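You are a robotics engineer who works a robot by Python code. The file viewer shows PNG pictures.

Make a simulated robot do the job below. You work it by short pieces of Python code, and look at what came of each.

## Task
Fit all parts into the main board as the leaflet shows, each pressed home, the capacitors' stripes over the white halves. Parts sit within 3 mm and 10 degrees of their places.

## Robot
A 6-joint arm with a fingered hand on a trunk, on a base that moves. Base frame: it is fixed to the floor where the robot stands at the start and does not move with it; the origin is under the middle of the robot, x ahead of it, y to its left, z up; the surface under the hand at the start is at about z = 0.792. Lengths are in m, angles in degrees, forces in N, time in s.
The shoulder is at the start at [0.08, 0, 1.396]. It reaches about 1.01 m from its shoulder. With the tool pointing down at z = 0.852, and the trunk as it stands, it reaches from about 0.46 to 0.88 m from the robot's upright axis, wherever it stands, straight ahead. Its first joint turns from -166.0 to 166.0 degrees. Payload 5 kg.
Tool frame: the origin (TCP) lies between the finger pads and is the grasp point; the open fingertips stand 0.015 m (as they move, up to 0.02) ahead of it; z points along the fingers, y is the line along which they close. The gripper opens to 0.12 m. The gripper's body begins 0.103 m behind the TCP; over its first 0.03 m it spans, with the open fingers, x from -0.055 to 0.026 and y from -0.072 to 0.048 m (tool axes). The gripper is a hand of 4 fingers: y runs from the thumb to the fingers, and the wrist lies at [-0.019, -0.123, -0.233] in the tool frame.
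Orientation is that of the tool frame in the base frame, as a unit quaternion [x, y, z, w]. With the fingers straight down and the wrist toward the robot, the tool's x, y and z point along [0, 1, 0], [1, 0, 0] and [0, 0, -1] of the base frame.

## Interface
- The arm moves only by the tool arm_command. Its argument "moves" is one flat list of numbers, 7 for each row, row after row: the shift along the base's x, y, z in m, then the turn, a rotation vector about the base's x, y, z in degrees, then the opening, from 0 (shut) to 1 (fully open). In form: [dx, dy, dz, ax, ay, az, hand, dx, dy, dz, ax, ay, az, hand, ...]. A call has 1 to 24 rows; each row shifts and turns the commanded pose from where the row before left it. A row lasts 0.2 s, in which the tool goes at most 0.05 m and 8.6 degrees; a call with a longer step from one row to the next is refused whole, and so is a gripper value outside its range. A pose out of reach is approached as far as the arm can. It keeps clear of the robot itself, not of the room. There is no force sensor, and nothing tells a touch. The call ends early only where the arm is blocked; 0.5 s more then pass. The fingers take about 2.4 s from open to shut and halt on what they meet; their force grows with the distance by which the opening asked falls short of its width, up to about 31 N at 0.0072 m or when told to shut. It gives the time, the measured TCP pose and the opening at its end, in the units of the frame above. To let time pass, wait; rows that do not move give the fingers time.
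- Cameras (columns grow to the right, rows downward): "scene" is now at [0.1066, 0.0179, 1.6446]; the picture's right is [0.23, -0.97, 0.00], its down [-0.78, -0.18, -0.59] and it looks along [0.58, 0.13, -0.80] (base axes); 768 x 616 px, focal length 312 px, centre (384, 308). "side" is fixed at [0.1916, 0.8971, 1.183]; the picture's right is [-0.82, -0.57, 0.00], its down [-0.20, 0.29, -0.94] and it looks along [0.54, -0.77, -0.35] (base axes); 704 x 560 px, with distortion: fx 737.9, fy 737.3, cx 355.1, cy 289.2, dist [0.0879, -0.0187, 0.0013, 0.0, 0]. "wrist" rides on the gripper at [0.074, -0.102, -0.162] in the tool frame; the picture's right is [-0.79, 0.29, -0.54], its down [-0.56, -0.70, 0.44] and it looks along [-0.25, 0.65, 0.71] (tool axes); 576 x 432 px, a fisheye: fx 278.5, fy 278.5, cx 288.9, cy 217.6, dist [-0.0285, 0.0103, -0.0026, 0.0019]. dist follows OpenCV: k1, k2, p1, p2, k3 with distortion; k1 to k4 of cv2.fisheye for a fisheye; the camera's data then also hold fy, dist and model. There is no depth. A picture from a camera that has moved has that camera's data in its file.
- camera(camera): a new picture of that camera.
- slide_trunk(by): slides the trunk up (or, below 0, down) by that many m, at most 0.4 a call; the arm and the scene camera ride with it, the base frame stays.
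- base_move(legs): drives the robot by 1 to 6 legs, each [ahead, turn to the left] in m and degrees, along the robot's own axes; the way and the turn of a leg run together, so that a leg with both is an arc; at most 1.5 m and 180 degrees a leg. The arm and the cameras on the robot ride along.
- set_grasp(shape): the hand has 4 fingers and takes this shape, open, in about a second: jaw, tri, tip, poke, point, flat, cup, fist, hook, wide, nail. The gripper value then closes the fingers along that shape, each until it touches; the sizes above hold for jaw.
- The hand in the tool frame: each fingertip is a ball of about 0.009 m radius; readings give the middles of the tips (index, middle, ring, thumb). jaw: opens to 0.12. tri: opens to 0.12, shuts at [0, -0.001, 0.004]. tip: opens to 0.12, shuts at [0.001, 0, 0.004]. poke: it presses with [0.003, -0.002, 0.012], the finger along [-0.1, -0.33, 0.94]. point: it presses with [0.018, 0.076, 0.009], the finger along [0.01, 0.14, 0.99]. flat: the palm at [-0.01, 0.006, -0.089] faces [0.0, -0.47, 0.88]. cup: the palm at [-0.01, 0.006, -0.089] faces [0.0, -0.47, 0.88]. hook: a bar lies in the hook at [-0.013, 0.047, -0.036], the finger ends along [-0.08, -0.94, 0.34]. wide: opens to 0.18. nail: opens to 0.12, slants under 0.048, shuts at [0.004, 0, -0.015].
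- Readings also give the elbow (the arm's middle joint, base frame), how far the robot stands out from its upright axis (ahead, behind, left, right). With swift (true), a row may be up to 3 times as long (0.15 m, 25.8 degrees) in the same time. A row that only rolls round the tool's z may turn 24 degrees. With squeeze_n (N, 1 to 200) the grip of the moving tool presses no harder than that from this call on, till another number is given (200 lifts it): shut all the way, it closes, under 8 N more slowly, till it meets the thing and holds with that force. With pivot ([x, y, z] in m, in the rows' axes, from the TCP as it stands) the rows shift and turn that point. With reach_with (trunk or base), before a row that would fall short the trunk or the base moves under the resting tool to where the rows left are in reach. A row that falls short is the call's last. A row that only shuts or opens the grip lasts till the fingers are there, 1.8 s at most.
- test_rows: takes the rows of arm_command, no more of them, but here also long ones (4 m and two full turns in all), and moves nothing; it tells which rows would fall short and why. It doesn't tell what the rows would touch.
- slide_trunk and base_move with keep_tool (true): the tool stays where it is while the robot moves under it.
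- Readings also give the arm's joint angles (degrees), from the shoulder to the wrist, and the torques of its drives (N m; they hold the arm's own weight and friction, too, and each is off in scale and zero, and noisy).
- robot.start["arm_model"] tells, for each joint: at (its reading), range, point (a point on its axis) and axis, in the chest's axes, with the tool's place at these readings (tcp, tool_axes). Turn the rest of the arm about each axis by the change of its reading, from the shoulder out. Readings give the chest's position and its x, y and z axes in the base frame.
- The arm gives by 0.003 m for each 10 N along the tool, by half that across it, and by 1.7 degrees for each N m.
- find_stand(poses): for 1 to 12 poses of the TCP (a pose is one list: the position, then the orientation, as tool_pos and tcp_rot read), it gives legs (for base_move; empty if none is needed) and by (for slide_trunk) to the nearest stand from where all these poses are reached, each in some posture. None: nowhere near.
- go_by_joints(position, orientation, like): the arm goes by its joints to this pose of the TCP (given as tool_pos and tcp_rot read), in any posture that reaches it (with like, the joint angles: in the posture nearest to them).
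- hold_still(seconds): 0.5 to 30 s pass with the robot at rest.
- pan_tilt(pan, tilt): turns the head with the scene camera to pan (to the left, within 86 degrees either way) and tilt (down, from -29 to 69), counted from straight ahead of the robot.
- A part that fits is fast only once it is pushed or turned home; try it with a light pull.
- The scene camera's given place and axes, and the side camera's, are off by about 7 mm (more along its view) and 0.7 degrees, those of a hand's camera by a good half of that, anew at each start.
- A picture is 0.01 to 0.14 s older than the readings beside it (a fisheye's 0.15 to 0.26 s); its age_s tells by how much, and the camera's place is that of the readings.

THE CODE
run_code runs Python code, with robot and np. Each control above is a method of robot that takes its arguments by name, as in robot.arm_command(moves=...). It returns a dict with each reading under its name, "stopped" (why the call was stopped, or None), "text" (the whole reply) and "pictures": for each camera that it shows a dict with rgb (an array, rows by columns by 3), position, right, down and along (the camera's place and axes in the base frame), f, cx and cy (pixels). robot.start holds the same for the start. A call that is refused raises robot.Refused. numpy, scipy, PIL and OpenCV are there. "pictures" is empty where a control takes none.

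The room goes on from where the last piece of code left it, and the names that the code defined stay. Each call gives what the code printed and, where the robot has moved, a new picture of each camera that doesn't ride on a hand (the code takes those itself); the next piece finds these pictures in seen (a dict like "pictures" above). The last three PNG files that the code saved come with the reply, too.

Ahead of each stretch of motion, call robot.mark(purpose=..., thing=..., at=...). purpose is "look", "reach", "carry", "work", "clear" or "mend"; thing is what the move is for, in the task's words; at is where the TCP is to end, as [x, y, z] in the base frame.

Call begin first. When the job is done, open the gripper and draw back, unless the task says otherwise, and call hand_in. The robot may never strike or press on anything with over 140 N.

Request:
begin()

```text
The code runs in /workdir/runs/start0.
time_s: 0.0
tool_pos: [0.6308, 0.3375, 1.0448]
tcp_rot: [0.707, 0.707, 0.0, 0.0]
width: 0.1195
shape: jaw
fingertips: [[0.0073, 0.0679, 0.0038], [-0.0138, 0.0688, 0.0048], [-0.0363, 0.0691, 0.0002], [0.0003, -0.0692, 0.0024]]
joint angles: [-36.6, 33.3, 0.0, 99.3, -21.4, -100.6, 26.5]
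joint torques: [2.32, 26.34, -1.92, 9.7, -1.11, 0.85, 0.02]
elbow: [0.2858, 0.153, 1.0754]
trunk travel left (down, up): [-0.675, 0.165]
robot x, y, heading: [-0.0017, 0.0002, 0.1]
stands out: [0.722, 0.296, 0.428, 0.338]
chest position: [-0.0016, -0.0, 1.3961]
chest axes: [[1.0, 0.0, -0.0001], [0.0, 1.0, -0.0001], [0.0001, 0.0001, 1.0]]
head pan, tilt: [13.1, 53.6]
at 0 s; pictures: scene, side
```

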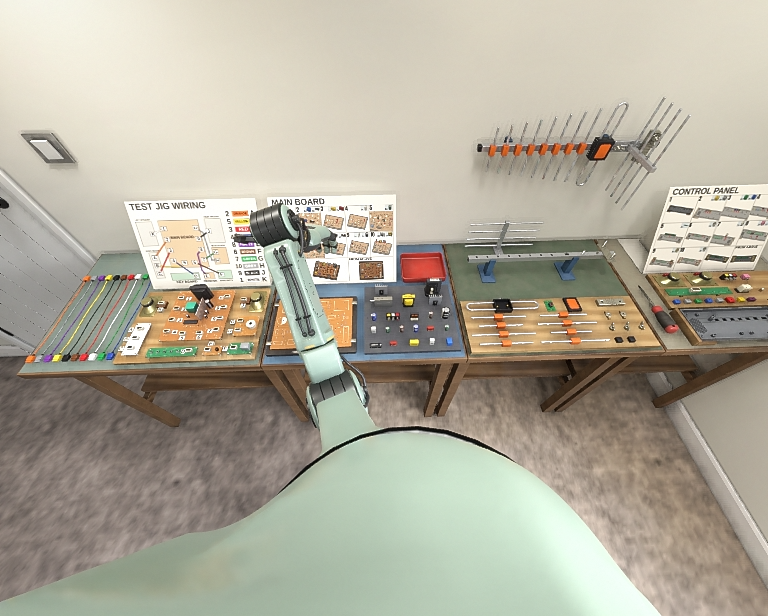

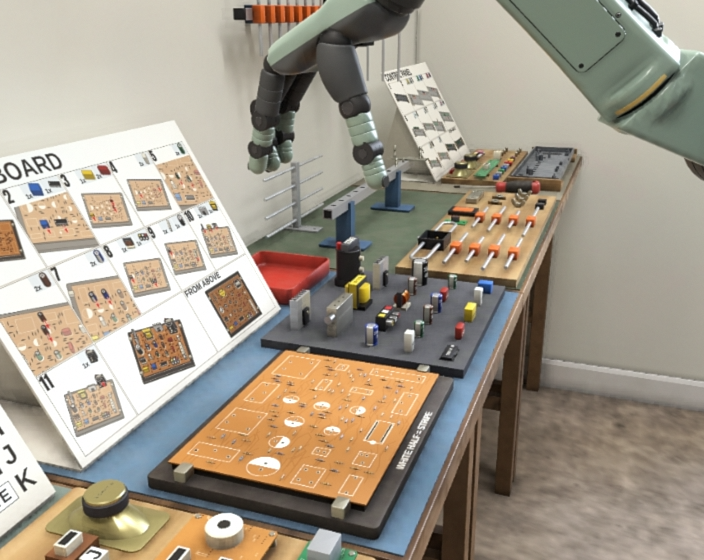

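```python
import json
from PIL import Image
print({k:v for k,v in robot.start.items() if k not in ('pictures',)})
P={}
for c in ['scene','side','wrist']:
    r=robot.camera(camera=c)
    P[c]=r['pictures'][c]
    print(c,{k:v for k,v in P[c].items() if k!='rgb'})
Image.fromarray(P['wrist']['rgb']).resize((1152,864),Image.LANCZOS).save('w0.png')
Image.fromarray(P['scene']['rgb']).crop((250,180,480,380)).resize((1150,1000),Image.LANCZOS).save('s0.png')
Image.fromarray(P['side']['rgb']).resize((1408,1120),Image.LANCZOS).save('d0.png')
```

```text
{'stopped': None, 'text': 'time_s: 0.0\ntool_pos: [0.6308, 0.3375, 1.0448]\ntcp_rot: [0.707, 0.707, 0.0, 0.0]\nwidth: 0.1195\nshape: jaw\nfingertips: [[0.0073, 0.0679, 0.0038], [-0.0138, 0.0688, 0.0048], [-0.0363, 0.0691, 0.0002], [0.0003, -0.0692, 0.0024]]\njoint angles: [-36.6, 33.3, 0.0, 99.3, -21.4, -100.6, 26.5]\njoint torques: [2.32, 26.34, -1.92, 9.7, -1.11, 0.85, 0.02]\nelbow: [0.2858, 0.153, 1.0754]\ntrunk travel left (down, up): [-0.675, 0.165]\nrobot x, y, heading: [-0.0017, 0.0002, 0.1]\nstands out: [0.722, 0.296, 0.428, 0.338]\nchest position: [-0.0016, -0.0, 1.3961]\nchest axes: [[1.0, 0.0, -0.0001], [0.0, 1.0, -0.0001], [0.0001, 0.0001, 1.0]]\nhead pan, tilt: [13.1, 53.6]', 'time_s': 0.0, 'tool_pos': [0.6308, 0.3375, 1.0448], 'tcp_rot': [0.707, 0.707, 0.0, 0.0], 'width': 0.1195, 'shape': 'jaw', 'fingertips': [[0.0073, 0.0679, 0.0038], [-0.0138, 0.0688, 0.0048], [-0.0363, 0.0691, 0.0002], [0.0003, -0.0692, 0.0024]], 'joint angles': [-36.6, 33.3, 0.0, 99.3, -21.4, -100.6, 26.5], 'joint torques': [2.32, 26.34, -1.92, 9.7, -1.11, 0.85, 0.02], 'elbow': [0.2858, 0.153, 1.0754], 'trunk travel left (down, up)': [-0.675, 0.165], 'robot x, y, heading': [-0.0017, 0.0002, 0.1], 'stands out': [0.722, 0.296, 0.428, 0.338], 'chest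 position': [-0.0016, -0.0, 1.3961], 'chest axes': [[1.0, 0.0, -0.0001], [0.0, 1.0, -0.0001], [0.0001, 0.0001, 1.0]], 'head pan, tilt': [13.1, 53.6], 'arm_model': {'at': [-36.57, 33.26, 0.0, 99.29, -21.37, -100.6, 26.52], 'range': [[-164.0, 164.0], [-66.0, 124.0], [0.0, 0.0], [2.0, 147.0], [-164.0, 164.0], [-115.0, 115.0], [-172.0, 172.0]], 'point': [[0.0799, -0.0002, 0.1051], [0.0799, -0.0002, 0.0001], [0.1337, 0.0398, -0.102], [0.2852, 0.1522, -0.3191], [0.3706, 0.2155, -0.2741], [0.5073, 0.3169, -0.1177], [0.5494, 0.317, -0.1737]], 'axis': [[0.0001, 0.0001, -1.0], [0.5958, -0.8032, 0.0], [0.0, 0.0, 0.0], [0.5958, -0.8032, 0.0], [0.5916, 0.4388, 0.6763], [0.3569, -0.8948, 0.2684], [0.6017, 0.0004, -0.7987]], 'slides': [False, False, False, False, False, False, False], 'tcp': [0.6302, 0.3365, -0.3508], 'tool_axes': [[-0.0003, 1.0, 0.0003], [1.0, 0.0003, -0.0001], [-0.0001, 0.0003, -1.0]]}}
scene {'position': array([0.1066, 0.0179, 1.6446]), 'right': array([ 2.259e-01, -9.742e-01,  1.000e-04]), 'down': array([-0.7838, -0.1818, -0.5938]), 'along': array([ 0.5785,  0.1341, -0.8046]), 'f': 311.8, 'cx': 384.0, 'cy': 308.0, 'age_s': 0.03}
side {'position': array([0.1916, 0.8971, 1.183 ]), 'right': array([-0.8191, -0.5737,  0.    ]), 'down': array([-0.2002,  0.2858, -0.9372]), 'along': array([ 0.5377, -0.7676, -0.3489]), 'f': 737.9, 'cx': 355.1, 'cy': 289.2, 'fy': 737.3, 'dist': array([ 0.0879, -0.0187,  0.0013,  0.    ,  0.    ]), 'model': 'radial', 'age_s': 0.075}
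wrist {'position': array([0.5286, 0.4112, 1.2056]), 'right': array([ 0.2873, -0.789 ,  0.5432]), 'down': array([-0.7002, -0.5599, -0.443 ]), 'along': array([ 0.6536, -0.2531, -0.7133]), 'f': 278.5, 'cx': 288.9, 'cy': 217.6, 'fy': 278.5, 'dist': array([-0.0285,  0.0103, -0.0026,  0.0019]), 'model': 'fisheye', 'age_s': 0.209}
at 0 s; pictures: w0.png, s0.png, d0.png
```

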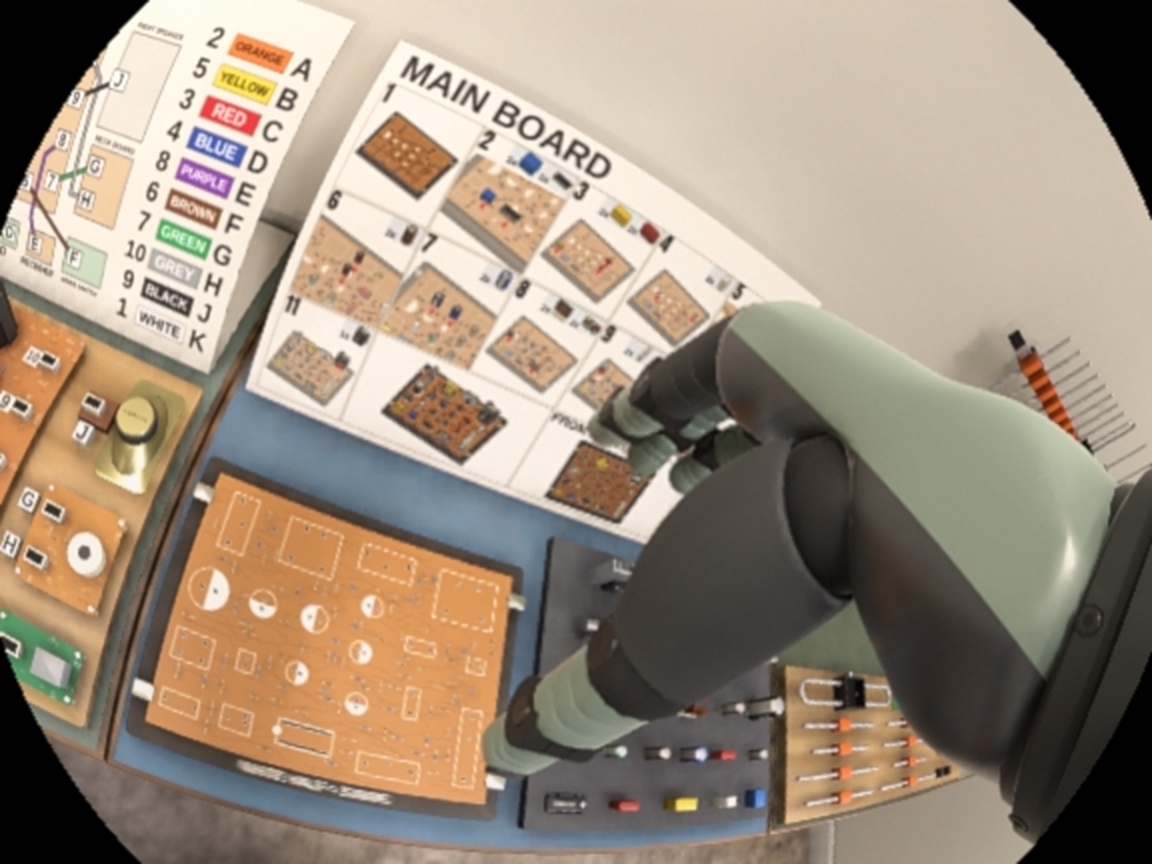

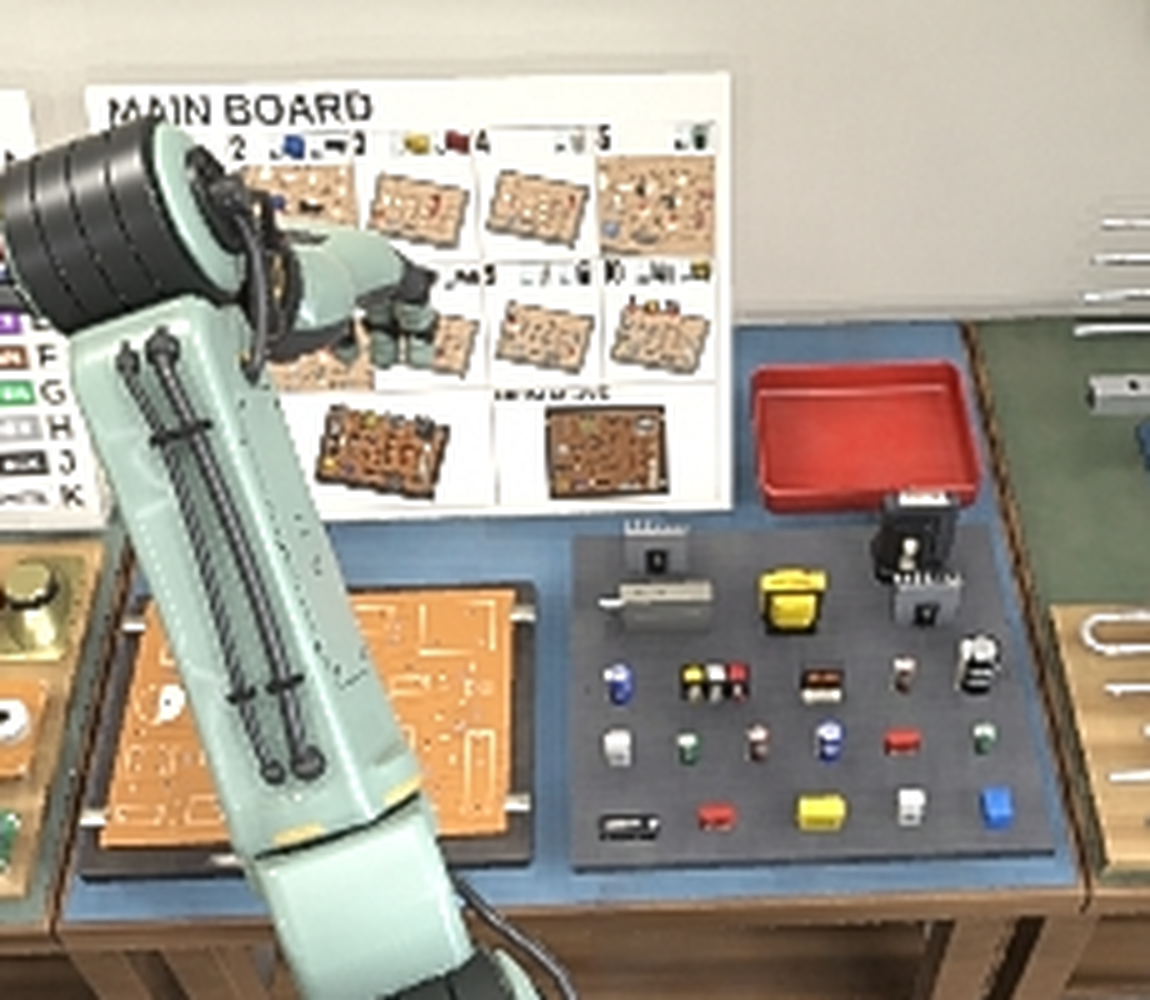

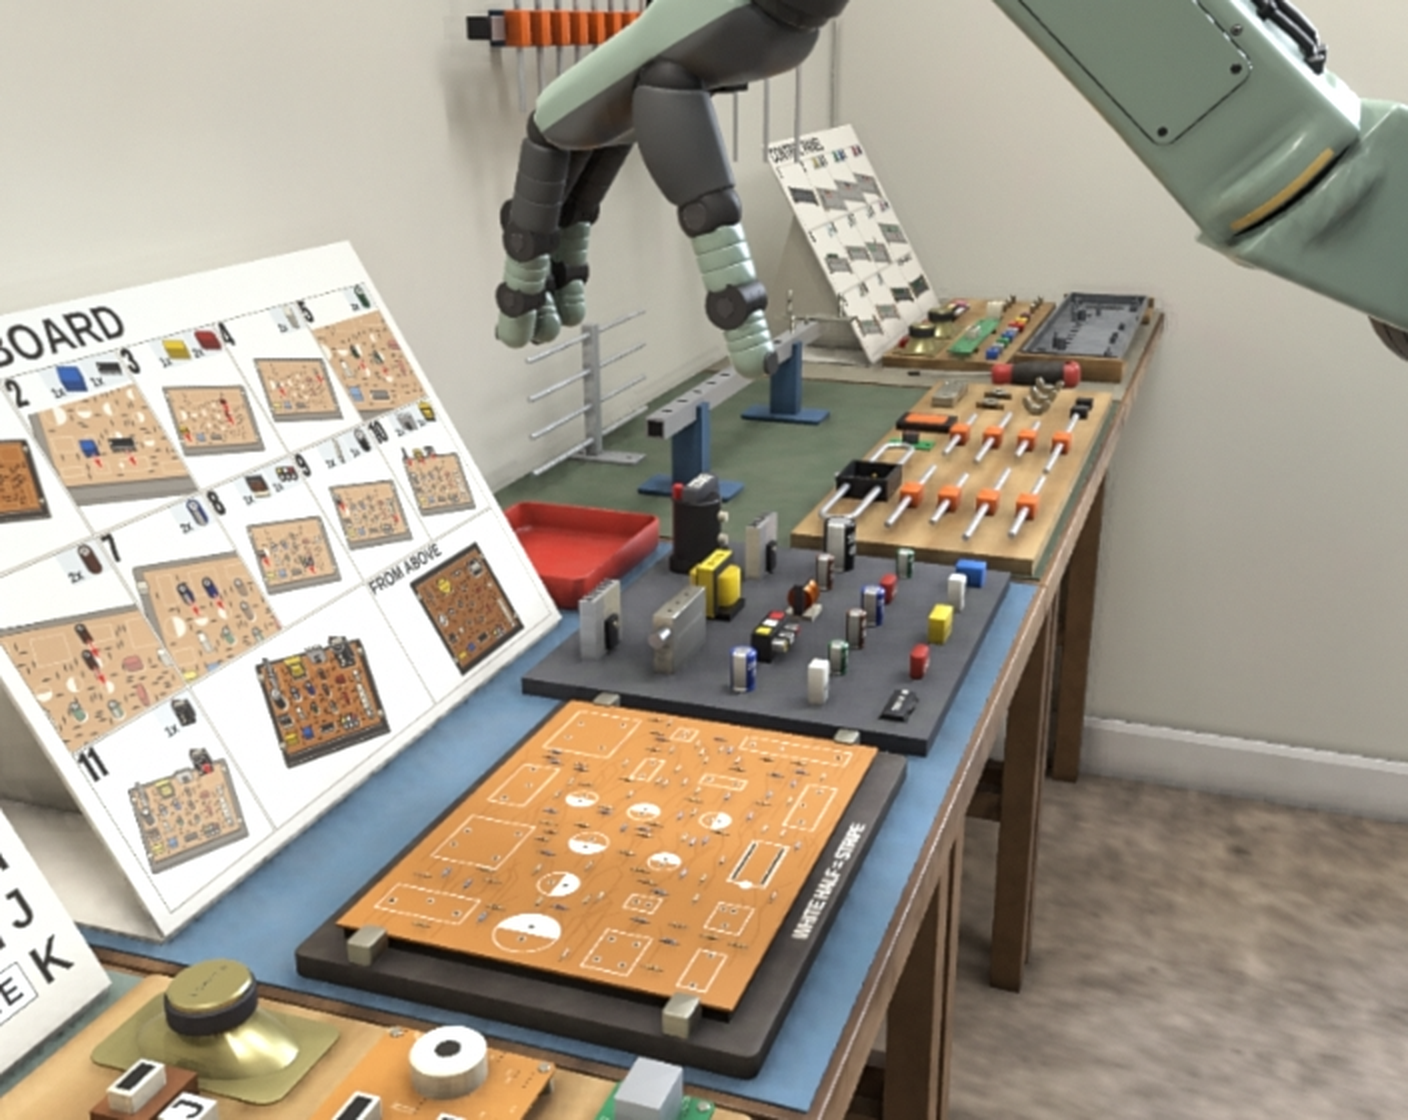

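```python
import cv2, time, pickle
from scipy.spatial.transform import Rotation as Rot
from scipy.optimize import least_squares
def camR(p): 
    M=np.array([p['right'],p['down'],p['along']],float)
    u,s,vt=np.linalg.svd(M); return u@vt
def proj(p,X):
    X=np.asarray(X,float); sh=X.shape[:-1]
    c=(X.reshape(-1,3)-p['position'])@camR(p).T
    m=p.get('model')
    if m=='fisheye':
        r=np.hypot(c[:,0],c[:,1]); th=np.arctan2(r,c[:,2]); k=p['dist']
        td=th*(1+k[0]*th**2+k[1]*th**4+k[2]*th**6+k[3]*th**8)
        s=td/np.maximum(r,1e-12); x=c[:,0]*s; y=c[:,1]*s
    else:
        x=c[:,0]/c[:,2]; y=c[:,1]/c[:,2]
        if m=='radial':
            k=p['dist']; r2=x*x+y*y; f=1+k[0]*r2+k[1]*r2**2+k[4]*r2**3
            x,y=x*f+2*k[2]*x*y+k[3]*(r2+2*x*x), y*f+k[2]*(r2+2*y*y)+2*k[3]*x*y
    return np.stack([p['f']*x+p['cx'],p.get('fy',p['f'])*y+p['cy']],-1).reshape(sh+(2,))
def ray(p,uv):
    uv=np.asarray(uv,float).reshape(-1,2)
    x=(uv[:,0]-p['cx'])/p['f']; y=(uv[:,1]-p['cy'])/p.get('fy',p['f'])
    m=p.get('model')
    if m=='fisheye':
        td=np.hypot(x,y); th=td.copy(); k=p['dist']
        for i in range(20): th=td/(1+k[0]*th**2+k[1]*th**4+k[2]*th**6+k[3]*th**8)
        s=np.sin(th)/np.maximum(td,1e-12); d=np.stack([x*s,y*s,np.cos(th)],-1)
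    else:
        if m=='radial':
            k=p['dist']; x0,y0=x.copy(),y.copy()
            for i in range(20):
                r2=x*x+y*y; f=1+k[0]*r2+k[1]*r2**2+k[4]*r2**3
                x,y=(x0-(2*k[2]*x*y+k[3]*(r2+2*x*x)))/f,(y0-(k[2]*(r2+2*y*y)+2*k[3]*x*y))/f
        d=np.stack([x,y,np.ones_like(x)],-1); d/=np.linalg.norm(d,axis=1)[:,None]
    return d@camR(p)
def onz(p,uv,z):
    d=ray(p,uv); t=(z-p['position'][2])/d[:,2]
    return np.squeeze(p['position']+d*t[:,None])
def tri(obs):
    A=np.zeros((3,3)); b=np.zeros(3)
    for p,uv in obs:
        d=ray(p,uv)[0]; M=np.eye(3)-np.outer(d,d); A+=M; b+=M@p['position']
    X=np.linalg.solve(A,b)
    return X,[np.round(proj(p,X)-uv,1) for p,uv in obs]
def plane(p,O,U,V,w,h,res,interp=cv2.INTER_CUBIC):
    a,b=np.meshgrid(np.arange(int(round(w/res)))*res,np.arange(int(round(h/res)))*res)
    X=np.array(O)+a[...,None]*np.array(U)+b[...,None]*np.array(V)
    uv=proj(p,X).astype(np.float32)
    return cv2.remap(p['rgb'],uv[...,0],uv[...,1],interp)
def top(p,x0,x1,y0,y1,z,res=0.0003):
    return plane(p,[x1,y1,z],[0,-1,0],[-1,0,0],y1-y0,x1-x0,res)
def save(a,n): Image.fromarray(a).save(n)
def crop(p,x0,y0,x1,y1,s,n=None,grid=0):
    a=cv2.resize(p['rgb'][y0:y1,x0:x1],None,fx=s,fy=s,interpolation=cv2.INTER_CUBIC)
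    if grid:
        a=a.copy()
        for x in range((x0+grid-1)//grid*grid,x1,grid):
            X=int((x-x0+.5)*s); cv2.line(a,(X,0),(X,8),(255,0,255),1); cv2.putText(a,str(x),(X+2,18),0,.4,(255,0,255),1)
        for y in range((y0+grid-1)//grid*grid,y1,grid):
            Y=int((y-y0+.5)*s); cv2.line(a,(0,Y),(8,Y),(255,0,255),1); cv2.putText(a,str(y),(10,Y+4),0,.4,(255,0,255),1)
    if n: save(a,n)
    return a
P0=dict(P)
# board corners
W={'fl':(219/2,473/2),'fr':(513/2,577/2),'nr':(486/2,804/2),'nl':(146/2,720/2)}
S={'fl':(336/2,924/2),'fr':(570/2,701/2),'nr':(878/2,747/2),'nl':(733/2,1009/2)}
for k in W: print(k,tri([(P['wrist'],W[k]),(P['side'],S[k])]))
print(tri([(P['scene'],(250+515/5,180+589/5)),(P['side'],S['fr'])]))
print(tri([(P['scene'],(250+100/5,180+845/5)),(P['side'],S['nl'])]))
crop(P['side'],0,140,290,470,4,'a.png')
crop(P['wrist'],115,10,420,270,4,'b.png')
crop(P['side'],250,225,520,385,5,'c.png')
```

```text
fl (array([0.66226087, 0.51860201, 0.79889016]), [array([ 0. , -1.2]), array([1.8, 0.6])])
fr (array([0.7299027 , 0.27319886, 0.79732805]), [array([-0.2, -1.6]), array([2.2, 0.4])])
nr (array([0.54267991, 0.22621827, 0.80220898]), [array([-0.5, -1.5]), array([ 2.2, -0.5])])
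nl (array([0.47856099, 0.46816662, 0.80026873]), [array([-0.2, -1.2]), array([ 1.9, -0. ])])
(array([0.73376158, 0.27332791, 0.79720066]), [array([0. , 0.1]), array([-0.3, -0.3])])
(array([0.4830258 , 0.46535068, 0.79711649]), [array([-0. ,  0.2]), array([-0.6, -0.5])])
at 0 s; pictures: a.png, b.png, c.png
```

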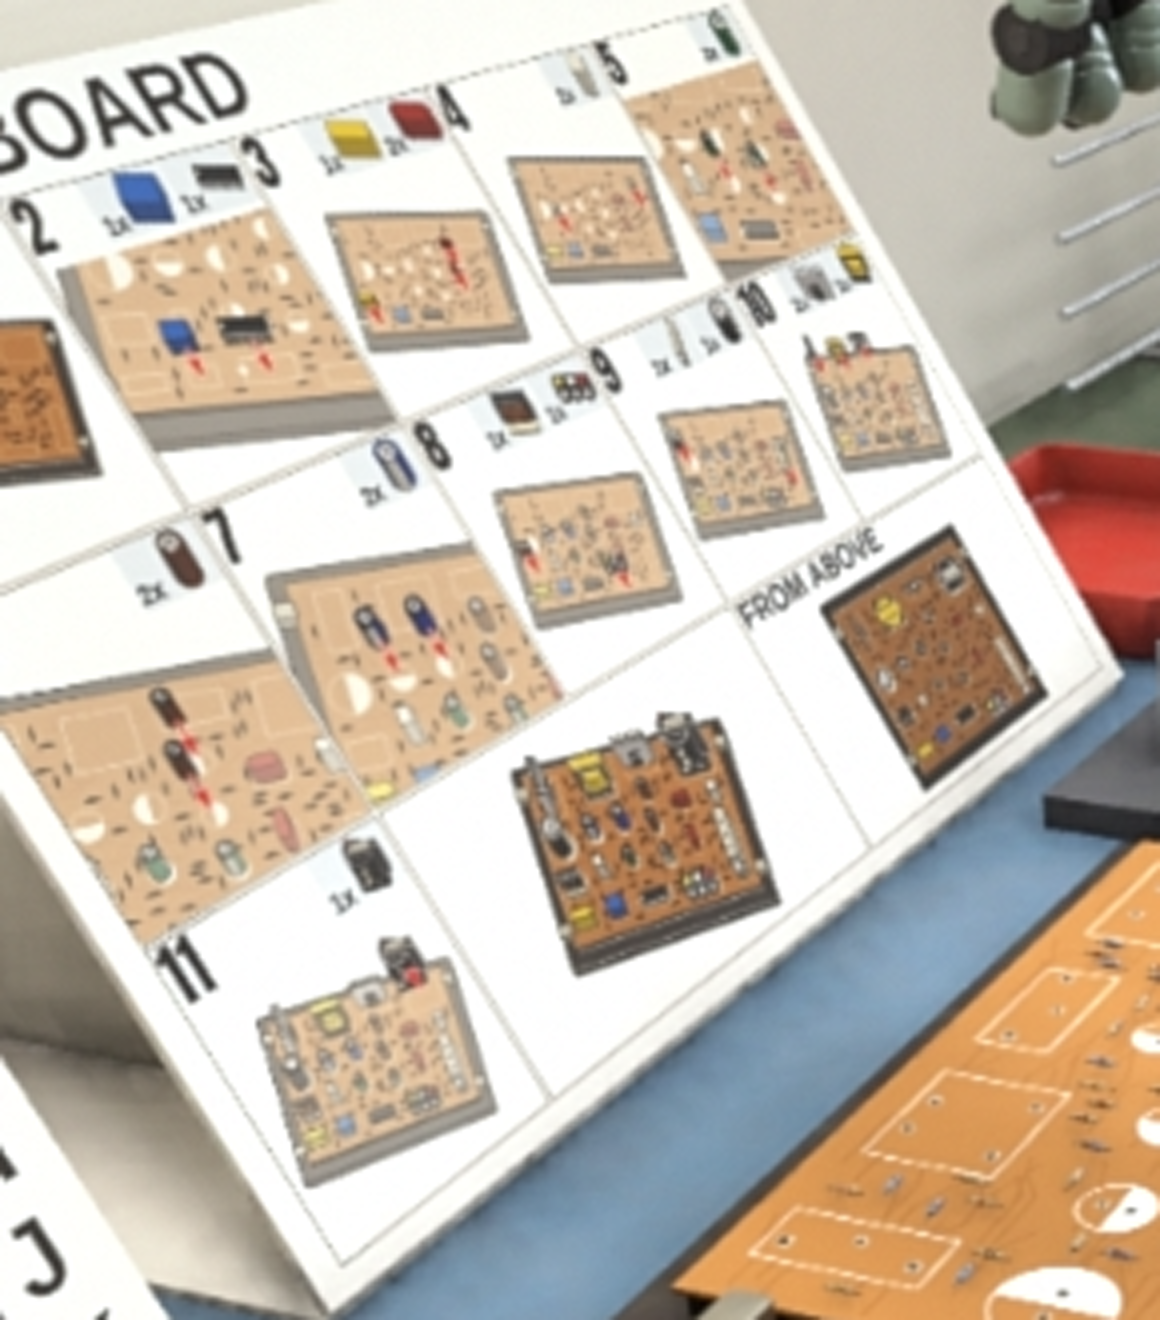

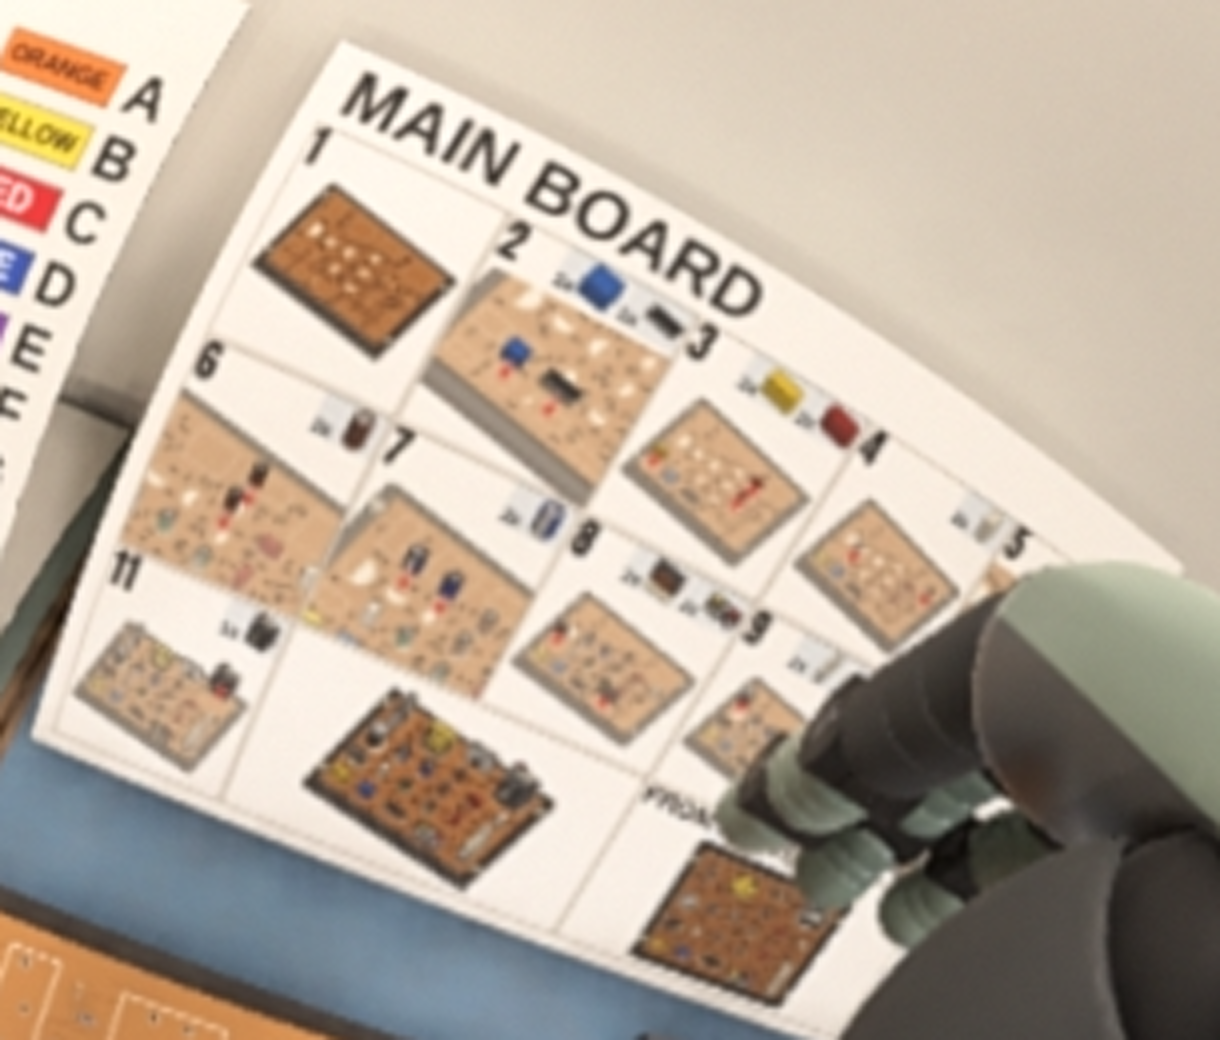

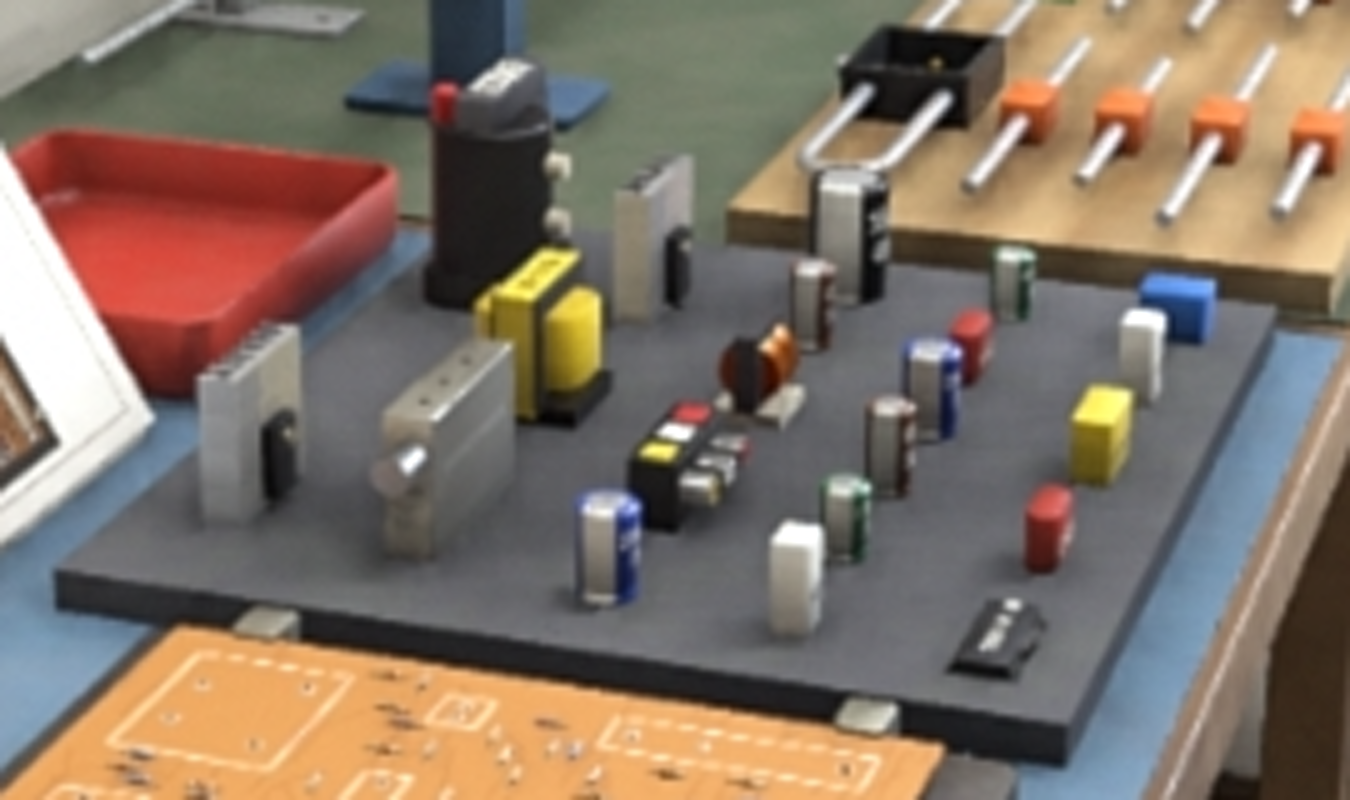

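```python
th=np.radians(15.0)
U=np.array([np.sin(th),-np.cos(th),0]); V=np.array([np.cos(th),np.sin(th),0])
C=np.array([0.6035,0.3715,0.799])
def brd(p,z=0.799,res=0.00025,w=.29,h=.23,C=C):
    O=np.array([C[0],C[1],z])-U*w/2+V*h/2
    return plane(p,O,U,-V,w,h,res)
save(brd(P['wrist'],0.800),'a.png'); save(brd(P['side']),'b.png')
# leaflet
print(tri([(P['wrist'],(115+33/4,10+738/4)),(P['side'],(330/4,140+1312/4))]))
print(tri([(P['scene'],(250+733/5,180+509/5)),(P['side'],(1122/4,140+677/4))]))
print(tri([(P['scene'],(250+729/5,180+72/5)),(P['side'],(349/2,241/2))]))
print(tri([(P['scene'],(250+86/5,180+87/5)),(P['wrist'],(115+342/4,10+41/4))]))
r=robot.test_rows(moves=[0,0,-0.2,0,0,0,1]); print(r['text'])
```

```text
(array([0.74331314, 0.55164532, 0.7805044 ]), [array([ 0.1, -1. ]), array([1.6, 0.7])])
(array([0.85282494, 0.14336058, 0.78145047]), [array([0. , 0.2]), array([-0.5, -0.4])])
(array([0.99634582, 0.18427211, 1.04365868]), [array([0.1, 0.3]), array([-0.5, -0.6])])
(array([0.88843009, 0.58916651, 1.04323448]), [array([-0.2, -0.1]), array([0.2, 0.3])])
every row is in reach
fingertips at the last pose, as now bent (base frame): [[0.698, 0.345, 0.841], [0.699, 0.323, 0.84], [0.699, 0.301, 0.845], [0.561, 0.337, 0.843]]
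at 0 s; pictures: scene, side, a.png, b.png
```

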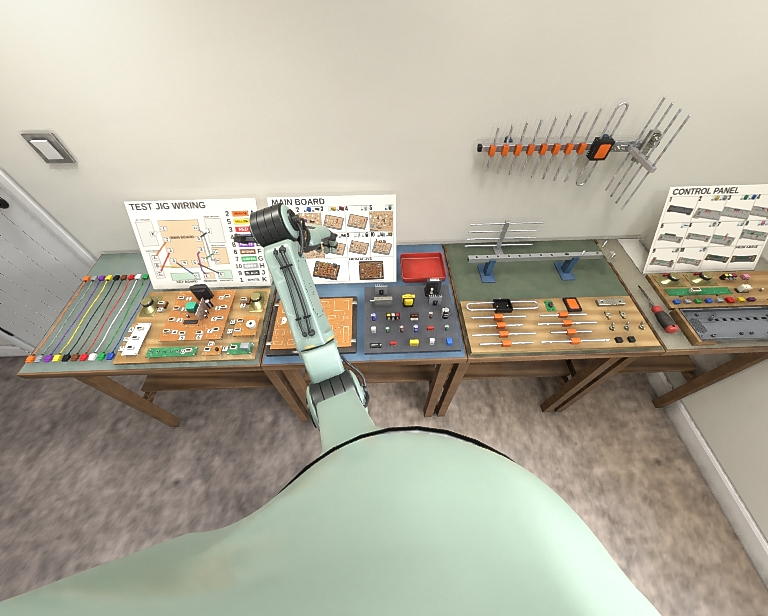

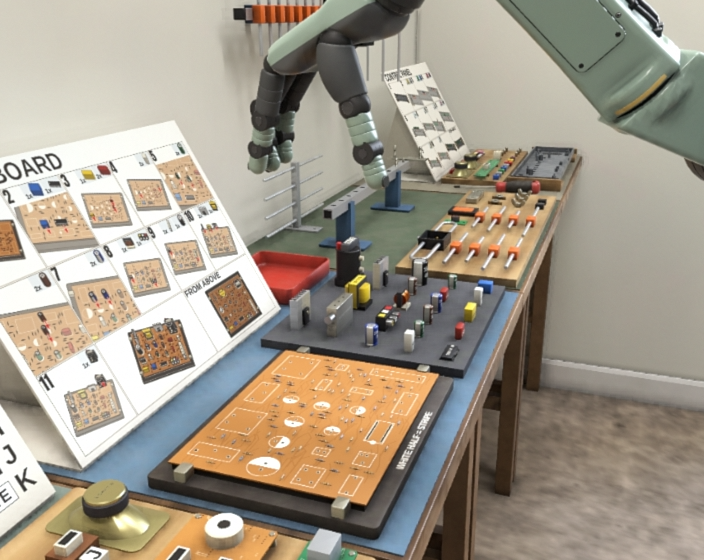

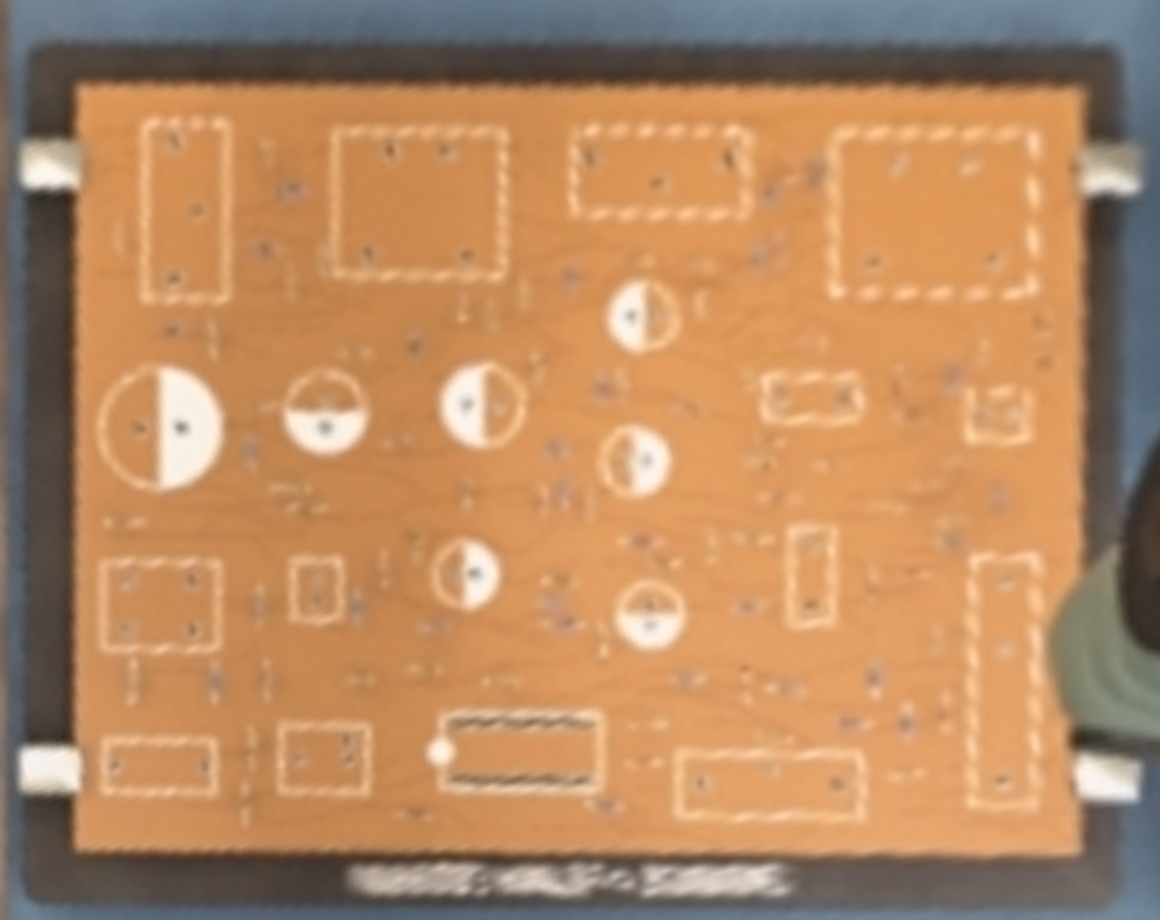

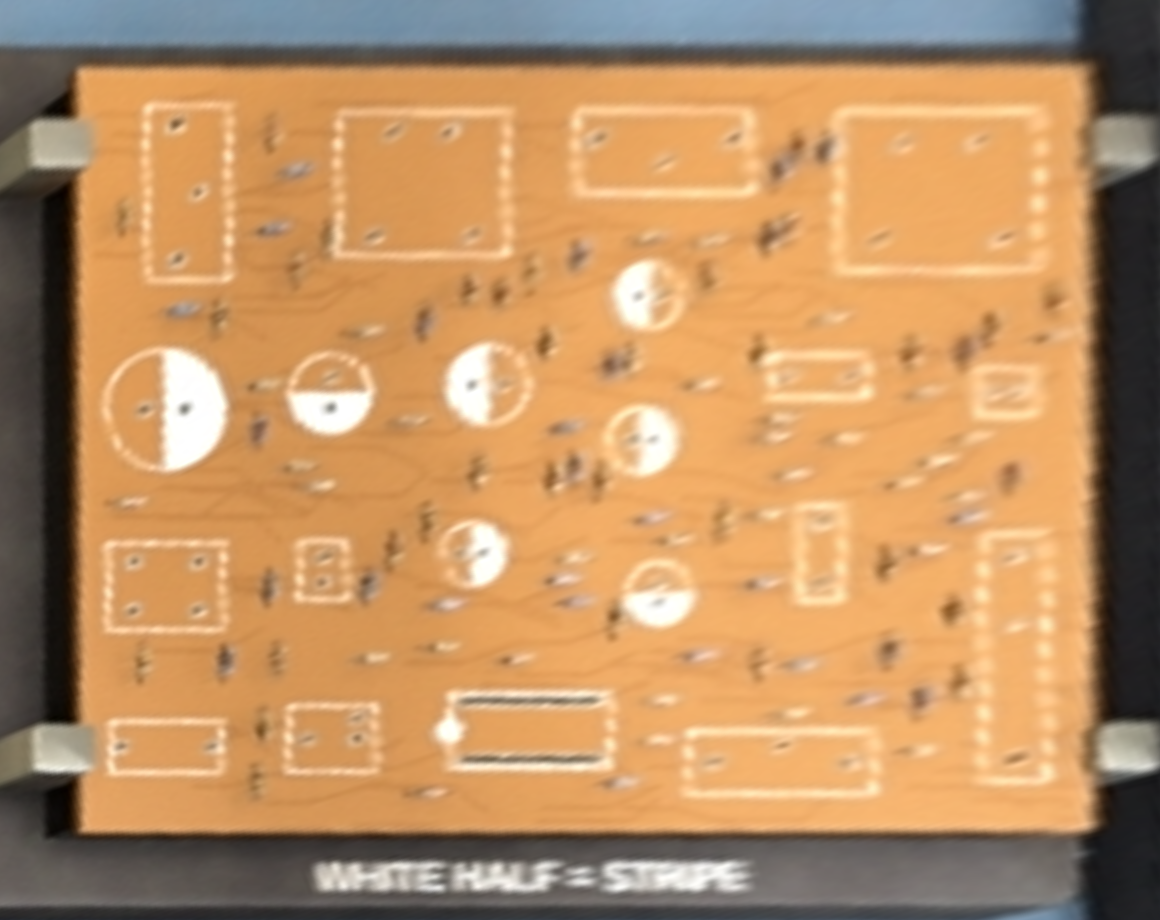

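```python
LBL=np.array([0.7433,0.5516,0.7805]);LBR=np.array([0.8528,0.1434,0.7815]);LTR=np.array([0.9963,0.1843,1.0437]);LTL=np.array([0.8884,0.5892,1.0432])
LU=(LTR-LTL); lw=np.linalg.norm(LU); LU/=lw; LV=(LBL-LTL); lh=np.linalg.norm(LV); LV/=lh
print(lw,lh)
save(plane(P['side'],LTL,LU,LV,lw,lh,0.0003),'a.png')
save(plane(P['side'],LTL+LU*0.1+LV*0.19,LU,LV,0.32,0.11,0.0002),'b.png')
crop(P['scene'],360,270,468,360,11,'c.png',grid=10)
```

```text
0.41903063133856927 0.30245505451223653
at 0 s; pictures: a.png, b.png, c.png
```

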